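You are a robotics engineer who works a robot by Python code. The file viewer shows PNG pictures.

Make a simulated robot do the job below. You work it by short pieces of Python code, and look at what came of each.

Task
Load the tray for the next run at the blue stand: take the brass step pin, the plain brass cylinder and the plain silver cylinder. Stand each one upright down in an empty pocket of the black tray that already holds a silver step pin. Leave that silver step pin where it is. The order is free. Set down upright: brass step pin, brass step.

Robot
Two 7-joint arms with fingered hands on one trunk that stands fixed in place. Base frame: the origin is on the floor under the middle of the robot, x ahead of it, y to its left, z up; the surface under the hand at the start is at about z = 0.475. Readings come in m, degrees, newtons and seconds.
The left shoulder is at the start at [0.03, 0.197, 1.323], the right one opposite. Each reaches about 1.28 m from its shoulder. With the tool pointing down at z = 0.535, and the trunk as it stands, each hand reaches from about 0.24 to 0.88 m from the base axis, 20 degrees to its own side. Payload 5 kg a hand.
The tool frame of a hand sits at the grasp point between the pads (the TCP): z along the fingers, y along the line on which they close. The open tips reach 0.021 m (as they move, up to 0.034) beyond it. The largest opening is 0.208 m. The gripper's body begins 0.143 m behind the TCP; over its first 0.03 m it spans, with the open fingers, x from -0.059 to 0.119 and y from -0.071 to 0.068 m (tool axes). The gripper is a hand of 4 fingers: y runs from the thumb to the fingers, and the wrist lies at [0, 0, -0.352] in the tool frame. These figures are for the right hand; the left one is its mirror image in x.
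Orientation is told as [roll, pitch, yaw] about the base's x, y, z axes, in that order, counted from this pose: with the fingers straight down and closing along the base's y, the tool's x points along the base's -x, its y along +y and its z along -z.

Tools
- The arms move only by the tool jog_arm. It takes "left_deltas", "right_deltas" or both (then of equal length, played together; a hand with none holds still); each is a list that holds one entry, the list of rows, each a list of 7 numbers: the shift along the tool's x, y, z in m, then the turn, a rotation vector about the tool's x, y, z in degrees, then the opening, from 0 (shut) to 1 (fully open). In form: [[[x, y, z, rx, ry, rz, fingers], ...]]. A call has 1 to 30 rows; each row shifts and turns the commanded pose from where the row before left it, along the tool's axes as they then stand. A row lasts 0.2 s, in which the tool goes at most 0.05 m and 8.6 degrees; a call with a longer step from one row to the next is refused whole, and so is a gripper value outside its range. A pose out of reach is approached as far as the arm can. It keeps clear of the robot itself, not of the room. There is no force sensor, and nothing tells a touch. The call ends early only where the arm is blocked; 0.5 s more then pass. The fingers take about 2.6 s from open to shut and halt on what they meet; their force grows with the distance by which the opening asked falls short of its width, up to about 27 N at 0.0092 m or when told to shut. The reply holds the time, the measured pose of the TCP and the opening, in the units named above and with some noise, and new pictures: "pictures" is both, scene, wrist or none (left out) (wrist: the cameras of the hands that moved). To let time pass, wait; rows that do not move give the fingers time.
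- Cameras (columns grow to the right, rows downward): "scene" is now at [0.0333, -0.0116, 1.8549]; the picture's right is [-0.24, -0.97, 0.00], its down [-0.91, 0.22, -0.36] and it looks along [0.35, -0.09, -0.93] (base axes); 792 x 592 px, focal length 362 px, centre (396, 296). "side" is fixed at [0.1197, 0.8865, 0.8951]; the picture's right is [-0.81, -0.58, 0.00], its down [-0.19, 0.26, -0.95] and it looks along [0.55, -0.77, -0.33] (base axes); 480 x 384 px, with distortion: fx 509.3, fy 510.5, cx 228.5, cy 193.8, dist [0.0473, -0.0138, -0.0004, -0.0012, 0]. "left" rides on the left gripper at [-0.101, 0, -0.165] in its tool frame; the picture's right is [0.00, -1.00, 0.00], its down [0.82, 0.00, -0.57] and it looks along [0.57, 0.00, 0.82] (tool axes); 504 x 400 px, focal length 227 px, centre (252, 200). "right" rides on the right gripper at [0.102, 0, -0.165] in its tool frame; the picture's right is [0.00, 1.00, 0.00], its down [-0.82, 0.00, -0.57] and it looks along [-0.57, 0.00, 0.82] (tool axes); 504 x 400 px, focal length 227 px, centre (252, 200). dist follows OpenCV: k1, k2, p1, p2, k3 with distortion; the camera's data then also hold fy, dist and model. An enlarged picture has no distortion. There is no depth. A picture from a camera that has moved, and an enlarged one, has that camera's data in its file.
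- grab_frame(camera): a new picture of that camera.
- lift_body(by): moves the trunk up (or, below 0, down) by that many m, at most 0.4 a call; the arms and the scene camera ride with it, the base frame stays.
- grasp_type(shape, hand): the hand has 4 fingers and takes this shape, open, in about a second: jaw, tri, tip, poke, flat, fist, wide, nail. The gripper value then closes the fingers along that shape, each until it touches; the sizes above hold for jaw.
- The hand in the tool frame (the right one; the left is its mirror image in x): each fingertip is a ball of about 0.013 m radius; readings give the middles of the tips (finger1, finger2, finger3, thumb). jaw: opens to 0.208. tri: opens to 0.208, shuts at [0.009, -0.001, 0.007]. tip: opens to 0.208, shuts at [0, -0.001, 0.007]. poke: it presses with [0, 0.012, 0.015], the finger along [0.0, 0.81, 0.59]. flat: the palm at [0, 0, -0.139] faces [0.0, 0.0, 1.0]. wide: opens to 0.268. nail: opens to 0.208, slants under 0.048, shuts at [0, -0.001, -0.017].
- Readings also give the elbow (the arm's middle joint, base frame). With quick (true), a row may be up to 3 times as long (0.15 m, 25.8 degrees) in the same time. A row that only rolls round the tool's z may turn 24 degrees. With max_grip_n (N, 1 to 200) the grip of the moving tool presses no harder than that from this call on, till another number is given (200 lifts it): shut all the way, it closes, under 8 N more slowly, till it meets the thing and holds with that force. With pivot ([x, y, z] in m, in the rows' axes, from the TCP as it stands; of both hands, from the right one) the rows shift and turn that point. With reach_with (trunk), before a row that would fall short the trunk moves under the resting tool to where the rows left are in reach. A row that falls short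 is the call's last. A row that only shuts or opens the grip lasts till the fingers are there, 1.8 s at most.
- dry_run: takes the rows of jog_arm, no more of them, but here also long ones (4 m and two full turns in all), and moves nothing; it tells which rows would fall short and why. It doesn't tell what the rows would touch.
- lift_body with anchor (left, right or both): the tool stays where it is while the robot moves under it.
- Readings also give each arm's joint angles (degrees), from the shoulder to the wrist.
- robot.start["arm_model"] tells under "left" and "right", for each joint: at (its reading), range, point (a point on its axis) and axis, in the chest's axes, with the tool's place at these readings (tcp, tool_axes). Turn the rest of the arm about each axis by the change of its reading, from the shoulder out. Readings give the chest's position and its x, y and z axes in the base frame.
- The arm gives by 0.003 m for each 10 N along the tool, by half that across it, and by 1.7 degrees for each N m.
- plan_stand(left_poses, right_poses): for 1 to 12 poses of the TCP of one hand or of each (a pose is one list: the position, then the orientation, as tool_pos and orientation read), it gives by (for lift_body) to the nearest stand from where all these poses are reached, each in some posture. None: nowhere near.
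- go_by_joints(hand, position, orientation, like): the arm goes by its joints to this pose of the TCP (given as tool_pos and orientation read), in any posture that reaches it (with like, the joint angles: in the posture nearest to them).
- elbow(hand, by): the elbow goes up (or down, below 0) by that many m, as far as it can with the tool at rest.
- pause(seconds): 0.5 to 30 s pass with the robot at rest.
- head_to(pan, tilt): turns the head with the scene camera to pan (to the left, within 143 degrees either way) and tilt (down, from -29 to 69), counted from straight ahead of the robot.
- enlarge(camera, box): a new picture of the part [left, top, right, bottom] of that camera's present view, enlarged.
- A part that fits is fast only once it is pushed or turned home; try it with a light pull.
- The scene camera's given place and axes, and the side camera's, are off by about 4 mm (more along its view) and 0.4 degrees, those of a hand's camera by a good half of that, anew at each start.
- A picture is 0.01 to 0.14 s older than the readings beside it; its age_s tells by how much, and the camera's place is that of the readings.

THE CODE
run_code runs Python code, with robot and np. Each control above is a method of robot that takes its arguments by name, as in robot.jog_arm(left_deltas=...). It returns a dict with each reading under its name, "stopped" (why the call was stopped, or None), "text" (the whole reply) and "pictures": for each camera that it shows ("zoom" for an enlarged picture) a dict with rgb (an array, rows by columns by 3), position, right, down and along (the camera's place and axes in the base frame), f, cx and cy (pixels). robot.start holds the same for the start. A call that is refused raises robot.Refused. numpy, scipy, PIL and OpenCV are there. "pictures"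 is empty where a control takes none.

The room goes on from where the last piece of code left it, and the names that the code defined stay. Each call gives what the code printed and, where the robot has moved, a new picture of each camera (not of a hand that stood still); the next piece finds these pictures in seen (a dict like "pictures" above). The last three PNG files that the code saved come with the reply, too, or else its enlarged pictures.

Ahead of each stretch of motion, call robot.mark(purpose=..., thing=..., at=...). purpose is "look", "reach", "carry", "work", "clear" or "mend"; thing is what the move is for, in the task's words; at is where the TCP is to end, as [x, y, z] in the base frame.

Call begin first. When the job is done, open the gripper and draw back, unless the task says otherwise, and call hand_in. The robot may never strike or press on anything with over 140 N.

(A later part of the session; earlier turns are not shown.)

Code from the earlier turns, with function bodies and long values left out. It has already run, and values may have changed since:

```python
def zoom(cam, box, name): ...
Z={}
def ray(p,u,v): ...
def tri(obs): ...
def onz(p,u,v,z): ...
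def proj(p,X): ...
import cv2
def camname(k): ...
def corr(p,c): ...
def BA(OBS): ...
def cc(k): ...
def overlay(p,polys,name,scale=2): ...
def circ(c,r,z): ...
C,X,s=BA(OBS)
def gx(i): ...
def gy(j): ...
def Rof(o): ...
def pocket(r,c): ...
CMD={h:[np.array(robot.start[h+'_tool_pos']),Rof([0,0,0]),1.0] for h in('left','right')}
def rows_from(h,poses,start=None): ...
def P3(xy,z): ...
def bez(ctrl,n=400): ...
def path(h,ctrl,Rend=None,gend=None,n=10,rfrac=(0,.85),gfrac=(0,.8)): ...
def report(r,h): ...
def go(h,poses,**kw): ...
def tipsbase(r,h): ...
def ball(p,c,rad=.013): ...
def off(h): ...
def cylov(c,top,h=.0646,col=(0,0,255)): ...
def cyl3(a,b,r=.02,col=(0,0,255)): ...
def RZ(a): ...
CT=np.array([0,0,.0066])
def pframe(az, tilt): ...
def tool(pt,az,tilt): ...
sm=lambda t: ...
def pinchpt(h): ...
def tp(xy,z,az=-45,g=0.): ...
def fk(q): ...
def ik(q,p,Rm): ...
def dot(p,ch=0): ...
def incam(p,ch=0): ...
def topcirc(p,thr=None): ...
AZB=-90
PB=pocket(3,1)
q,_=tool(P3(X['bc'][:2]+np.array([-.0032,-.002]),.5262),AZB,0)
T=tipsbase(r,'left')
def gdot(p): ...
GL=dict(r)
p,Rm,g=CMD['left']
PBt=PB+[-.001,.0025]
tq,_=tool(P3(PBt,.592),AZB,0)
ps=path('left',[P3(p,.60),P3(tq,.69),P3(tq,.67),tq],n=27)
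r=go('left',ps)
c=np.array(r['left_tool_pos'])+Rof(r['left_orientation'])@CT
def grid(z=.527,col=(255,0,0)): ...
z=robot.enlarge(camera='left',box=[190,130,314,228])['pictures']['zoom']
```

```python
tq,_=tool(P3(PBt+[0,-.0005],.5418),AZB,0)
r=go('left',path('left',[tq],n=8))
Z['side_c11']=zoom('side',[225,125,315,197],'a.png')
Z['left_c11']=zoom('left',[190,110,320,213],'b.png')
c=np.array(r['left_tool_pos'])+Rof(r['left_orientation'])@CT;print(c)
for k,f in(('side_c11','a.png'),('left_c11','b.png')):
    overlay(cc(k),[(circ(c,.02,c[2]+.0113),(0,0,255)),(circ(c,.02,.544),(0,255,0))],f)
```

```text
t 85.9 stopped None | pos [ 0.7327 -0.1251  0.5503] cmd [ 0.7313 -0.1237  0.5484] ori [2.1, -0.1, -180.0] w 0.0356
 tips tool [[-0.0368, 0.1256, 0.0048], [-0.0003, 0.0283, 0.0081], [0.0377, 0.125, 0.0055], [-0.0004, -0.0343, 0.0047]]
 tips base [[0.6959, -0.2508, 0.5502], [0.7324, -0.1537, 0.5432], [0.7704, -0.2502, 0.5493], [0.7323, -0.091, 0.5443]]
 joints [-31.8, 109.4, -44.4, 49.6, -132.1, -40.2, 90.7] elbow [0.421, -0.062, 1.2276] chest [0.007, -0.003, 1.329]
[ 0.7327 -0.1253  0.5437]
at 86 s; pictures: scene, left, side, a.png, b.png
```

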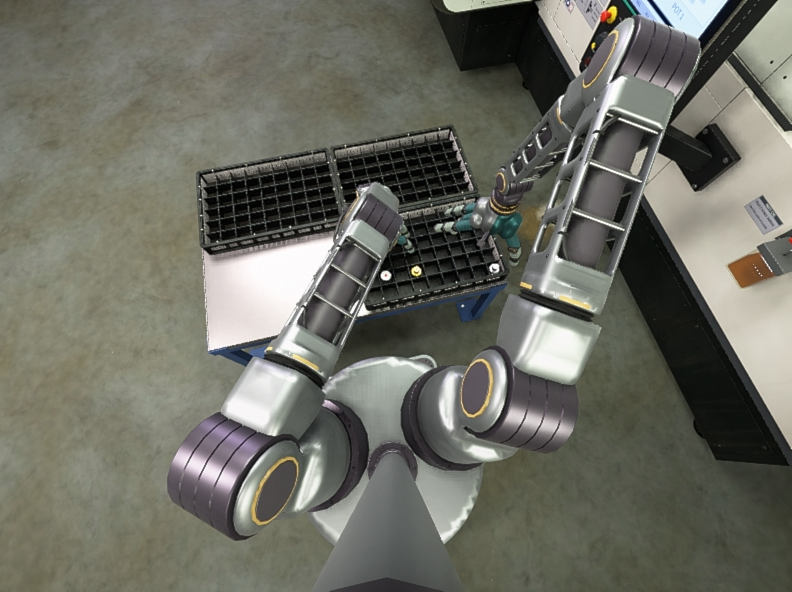

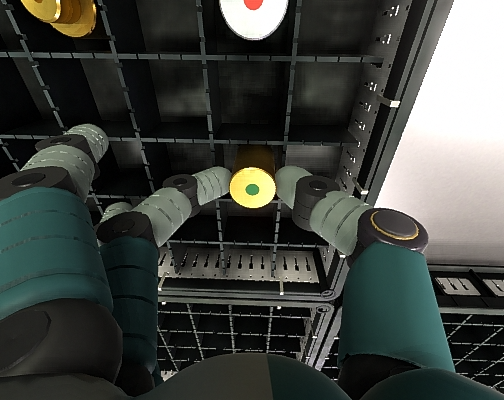

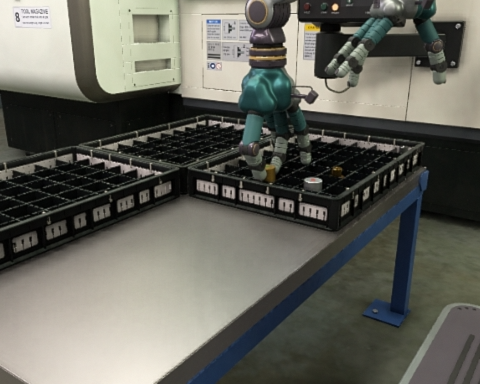

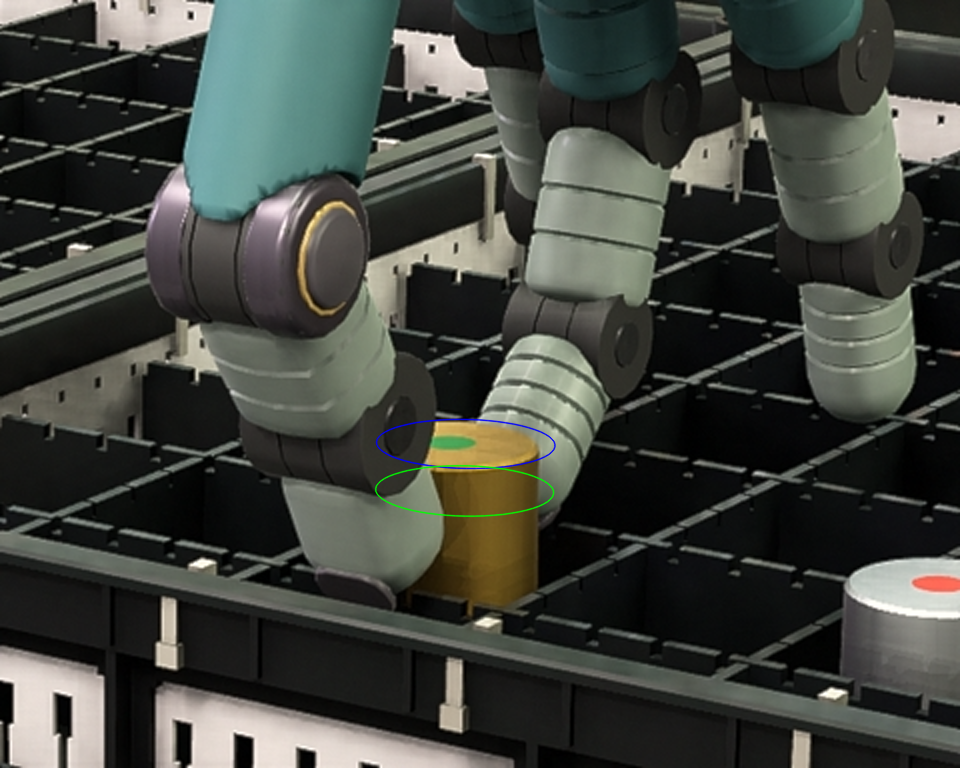

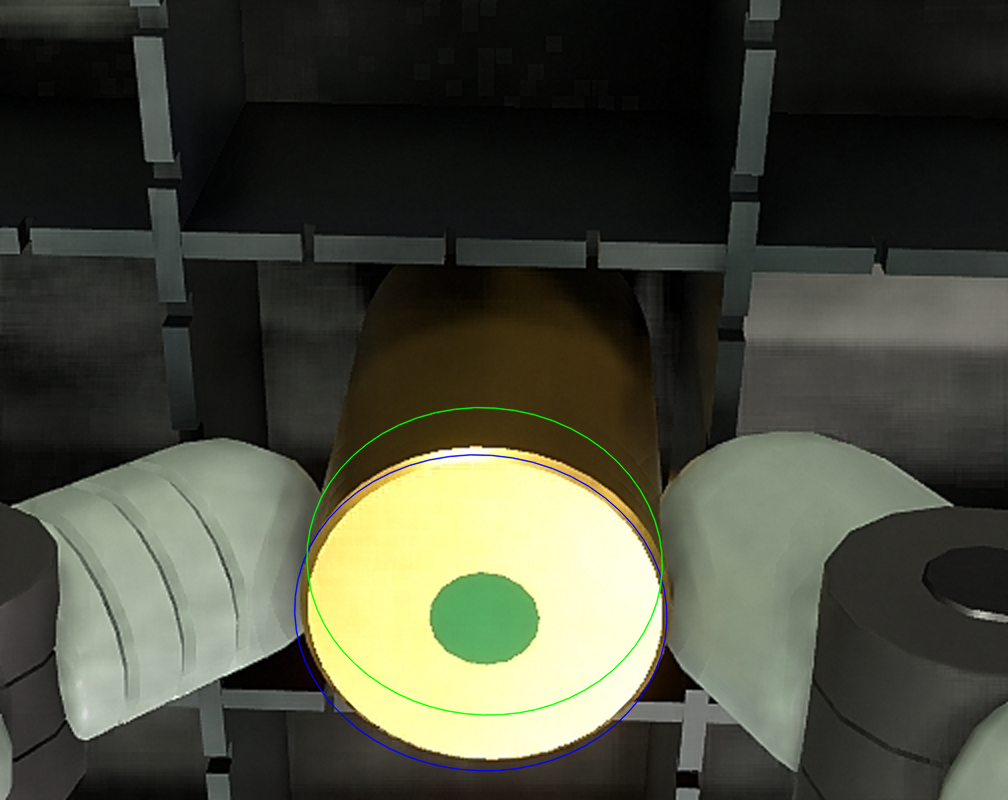

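```python
p,Rm,g=CMD['left']
r=go('left',[(p,Rm,0.0)]*4,max_grip_n=1)
z=robot.enlarge(camera='left',box=[190,130,314,228])['pictures']['zoom'];print(gdot(z))
robot.mark(purpose='clear',thing='plain brass cylinder',at=[.62,.25,.76])
r=go('left',[(p,Rm,0.215)])
Z['side_c12']=zoom('side',[225,125,315,197],'a.png')
Z['left_c12']=zoom('left',[190,110,320,213],'b.png')
c=np.array(r['left_tool_pos'])+Rof(r['left_orientation'])@CT;print(c)
for k,f in(('side_c12','a.png'),('left_c12','b.png')):
    overlay(cc(k),[(circ(c,.02,.544),(0,255,0))],f)
```

```text
t 87.1 stopped None | pos [ 0.7321 -0.1241  0.5534] cmd [ 0.7313 -0.1237  0.5484] ori [2.2, -0.2, -180.0] w 0.0363
 tips tool [[-0.0372, 0.1455, -0.0054], [-0.0005, 0.0284, 0.0077], [0.0369, 0.1463, -0.0053], [-0.0004, -0.0357, 0.0063]]
 tips base [[0.6949, -0.2693, 0.5645], [0.7316, -0.1528, 0.5468], [0.769, -0.2701, 0.5642], [0.7317, -0.0887, 0.5457]]
 joints [-31.9, 109.0, -44.2, 50.1, -131.9, -39.9, 90.3] elbow [0.4209, -0.0619, 1.2285] chest [0.0052, -0.0023, 1.3277]
(array([260.0931, 204.1798]), np.int32(2030))
t 89.1 stopped None | pos [ 0.7315 -0.1243  0.5505] cmd [ 0.7313 -0.1237  0.5484] ori [2.2, -0.2, -180.0] w 0.0447
 tips tool [[-0.0368, 0.1551, -0.0115], [-0.0001, 0.0354, 0.0078], [0.0371, 0.1633, -0.0188], [0.0001, -0.0374, 0.0044]]
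 tips base [[0.6948, -0.2788, 0.5681], [0.7314, -0.16, 0.5441], [0.7687, -0.2868, 0.5754], [0.7316, -0.0871, 0.5447]]
 joints [-31.8, 109.2, -44.3, 49.9, -131.9, -39.9, 90.4] elbow [0.4225, -0.0621, 1.2251] chest [0.0052, -0.0023, 1.3277]
[ 0.7315 -0.1246  0.5439]
at 89 s; pictures: scene, left, side, a.png, b.png
```

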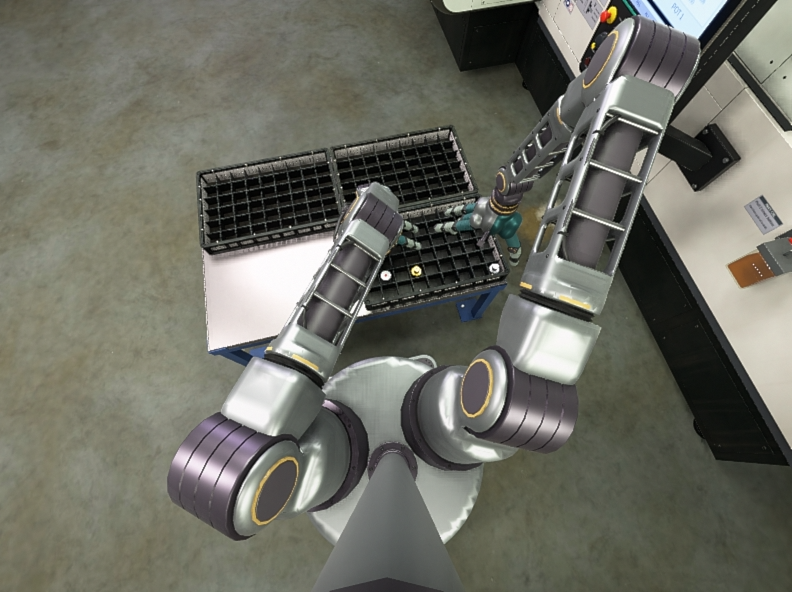

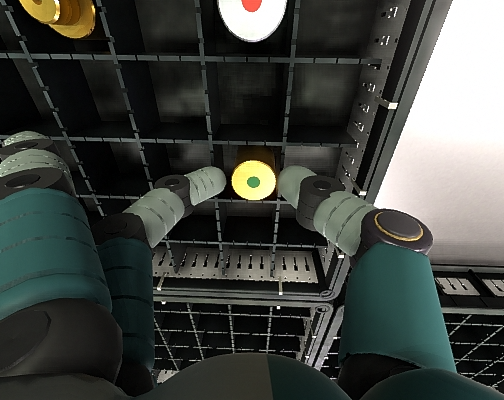

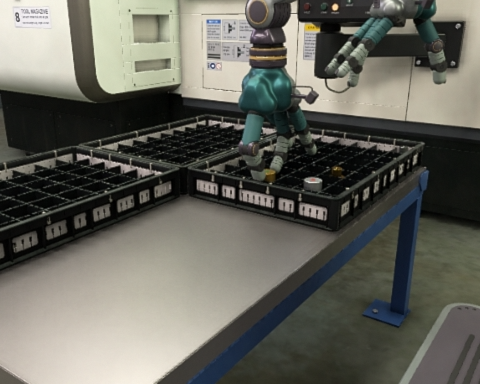

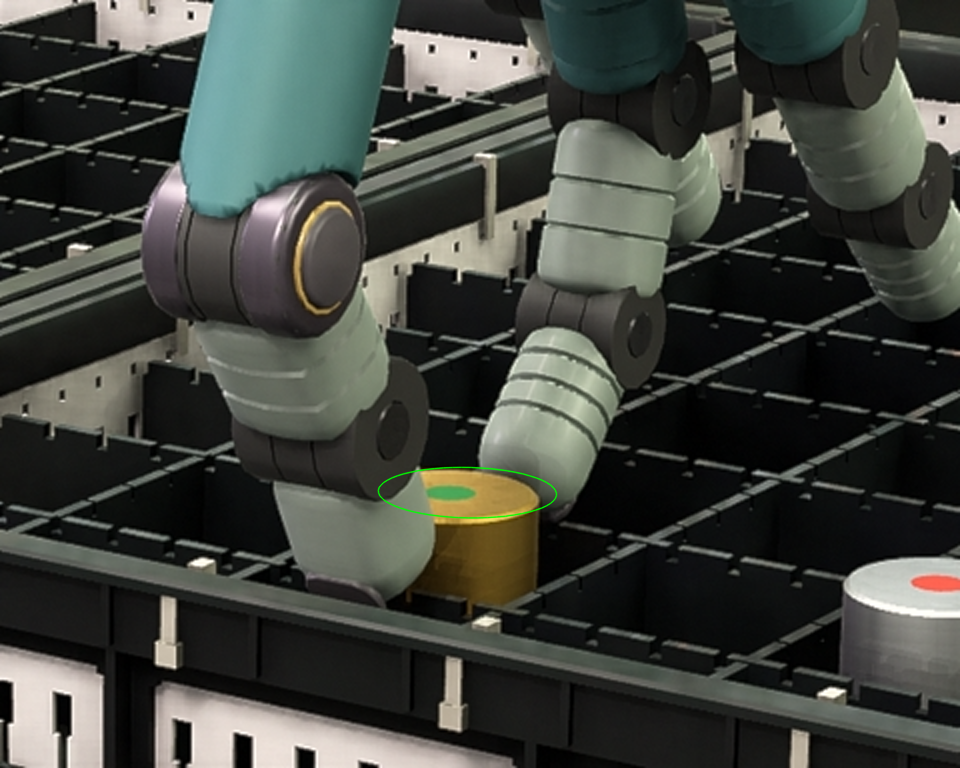

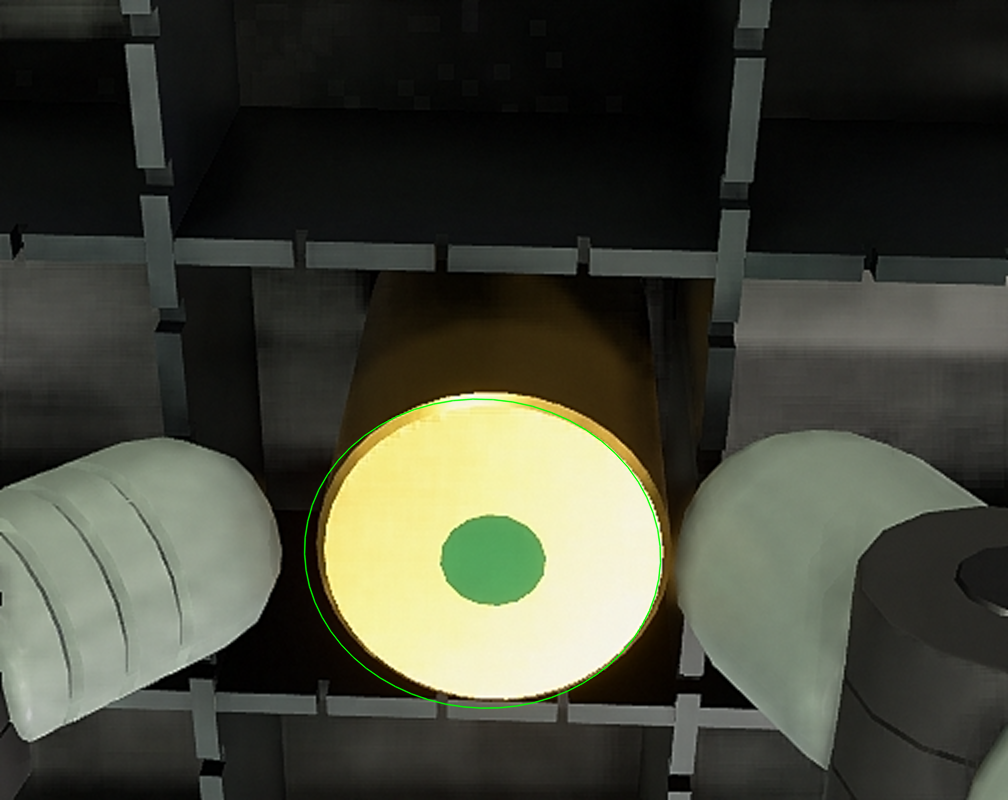

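```python
p,Rm,g=CMD['left']
end=np.array([.62,.25,.76])
ps=path('left',[P3(p,.66),P3(p,.74),end],gend=1.0,n=17,gfrac=(.27,.55))
r=go('left',ps)
Z['scene_f']=zoom('scene',[345,205,520,320],'a.png')
Z['side_f']=zoom('side',[240,125,430,235],'b.png')
Z['right_f']=zoom('right',[170,0,504,200],'c.png')
```

```text
t 93.1 stopped None | pos [0.6179 0.2483 0.7631] cmd [0.62 0.25 0.76] ori [2.3, -0.2, -180.0] w 0.2081
 tips tool [[-0.0365, 0.16, -0.0165], [0.0006, 0.1172, 0.0086], [0.0374, 0.1644, -0.0201], [0.0002, -0.1194, 0.0059]]
 tips base [[0.5815, 0.0891, 0.7861], [0.6185, 0.1308, 0.7592], [0.6554, 0.0848, 0.7897], [0.6181, 0.3674, 0.7524]]
 joints [-16.6, 64.3, -37.8, 106.2, -130.8, -21.1, 41.3] elbow [0.4679, 0.1617, 1.5268] chest [0.005, -0.0007, 1.3211]
at 93 s; pictures: scene, left, side, a.png, b.png, c.png
```

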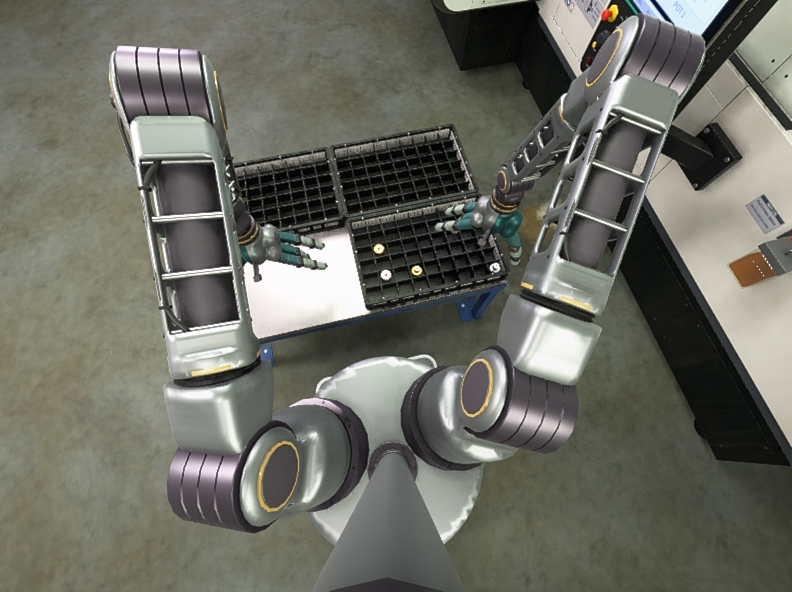

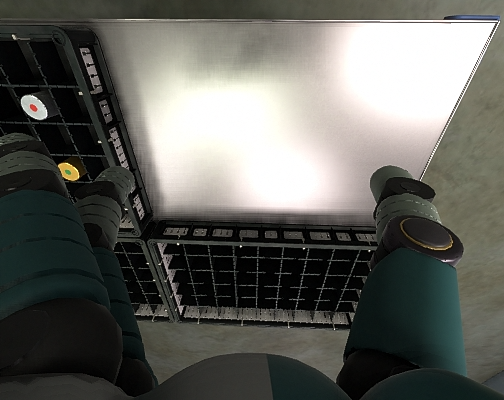

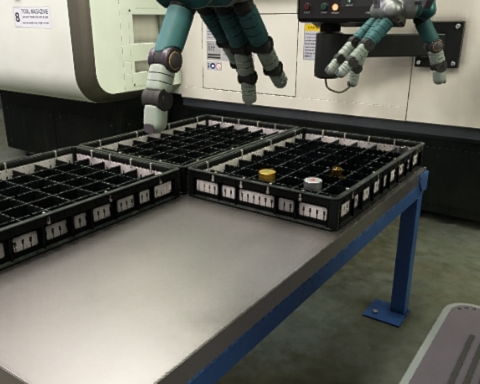

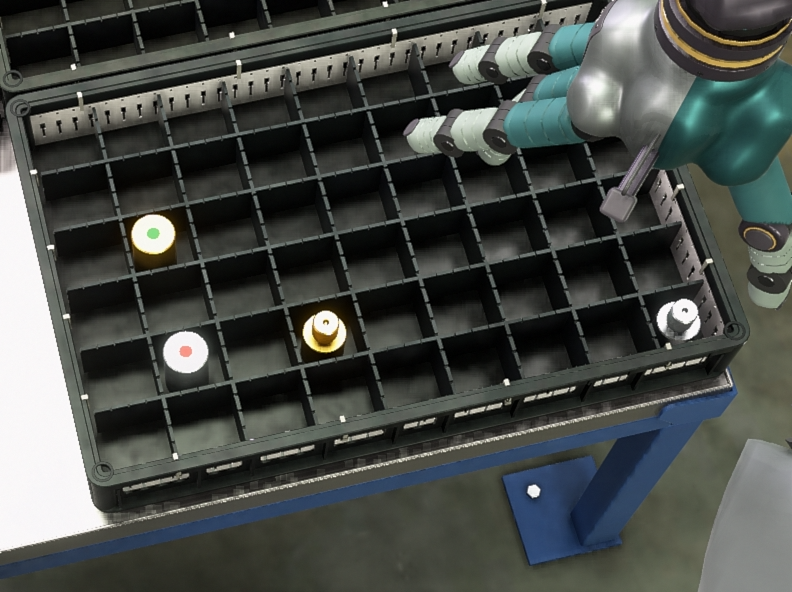

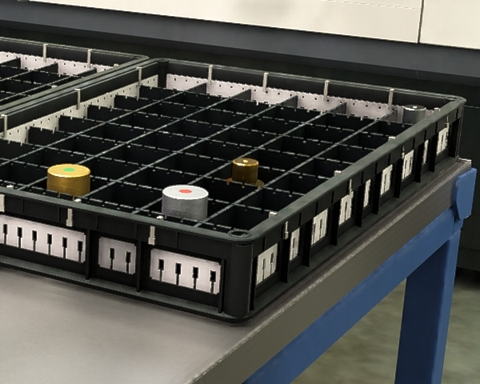

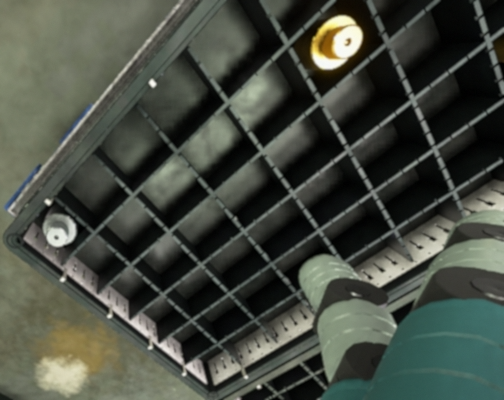

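Request:
hand_in()

```text
Handed in.
```

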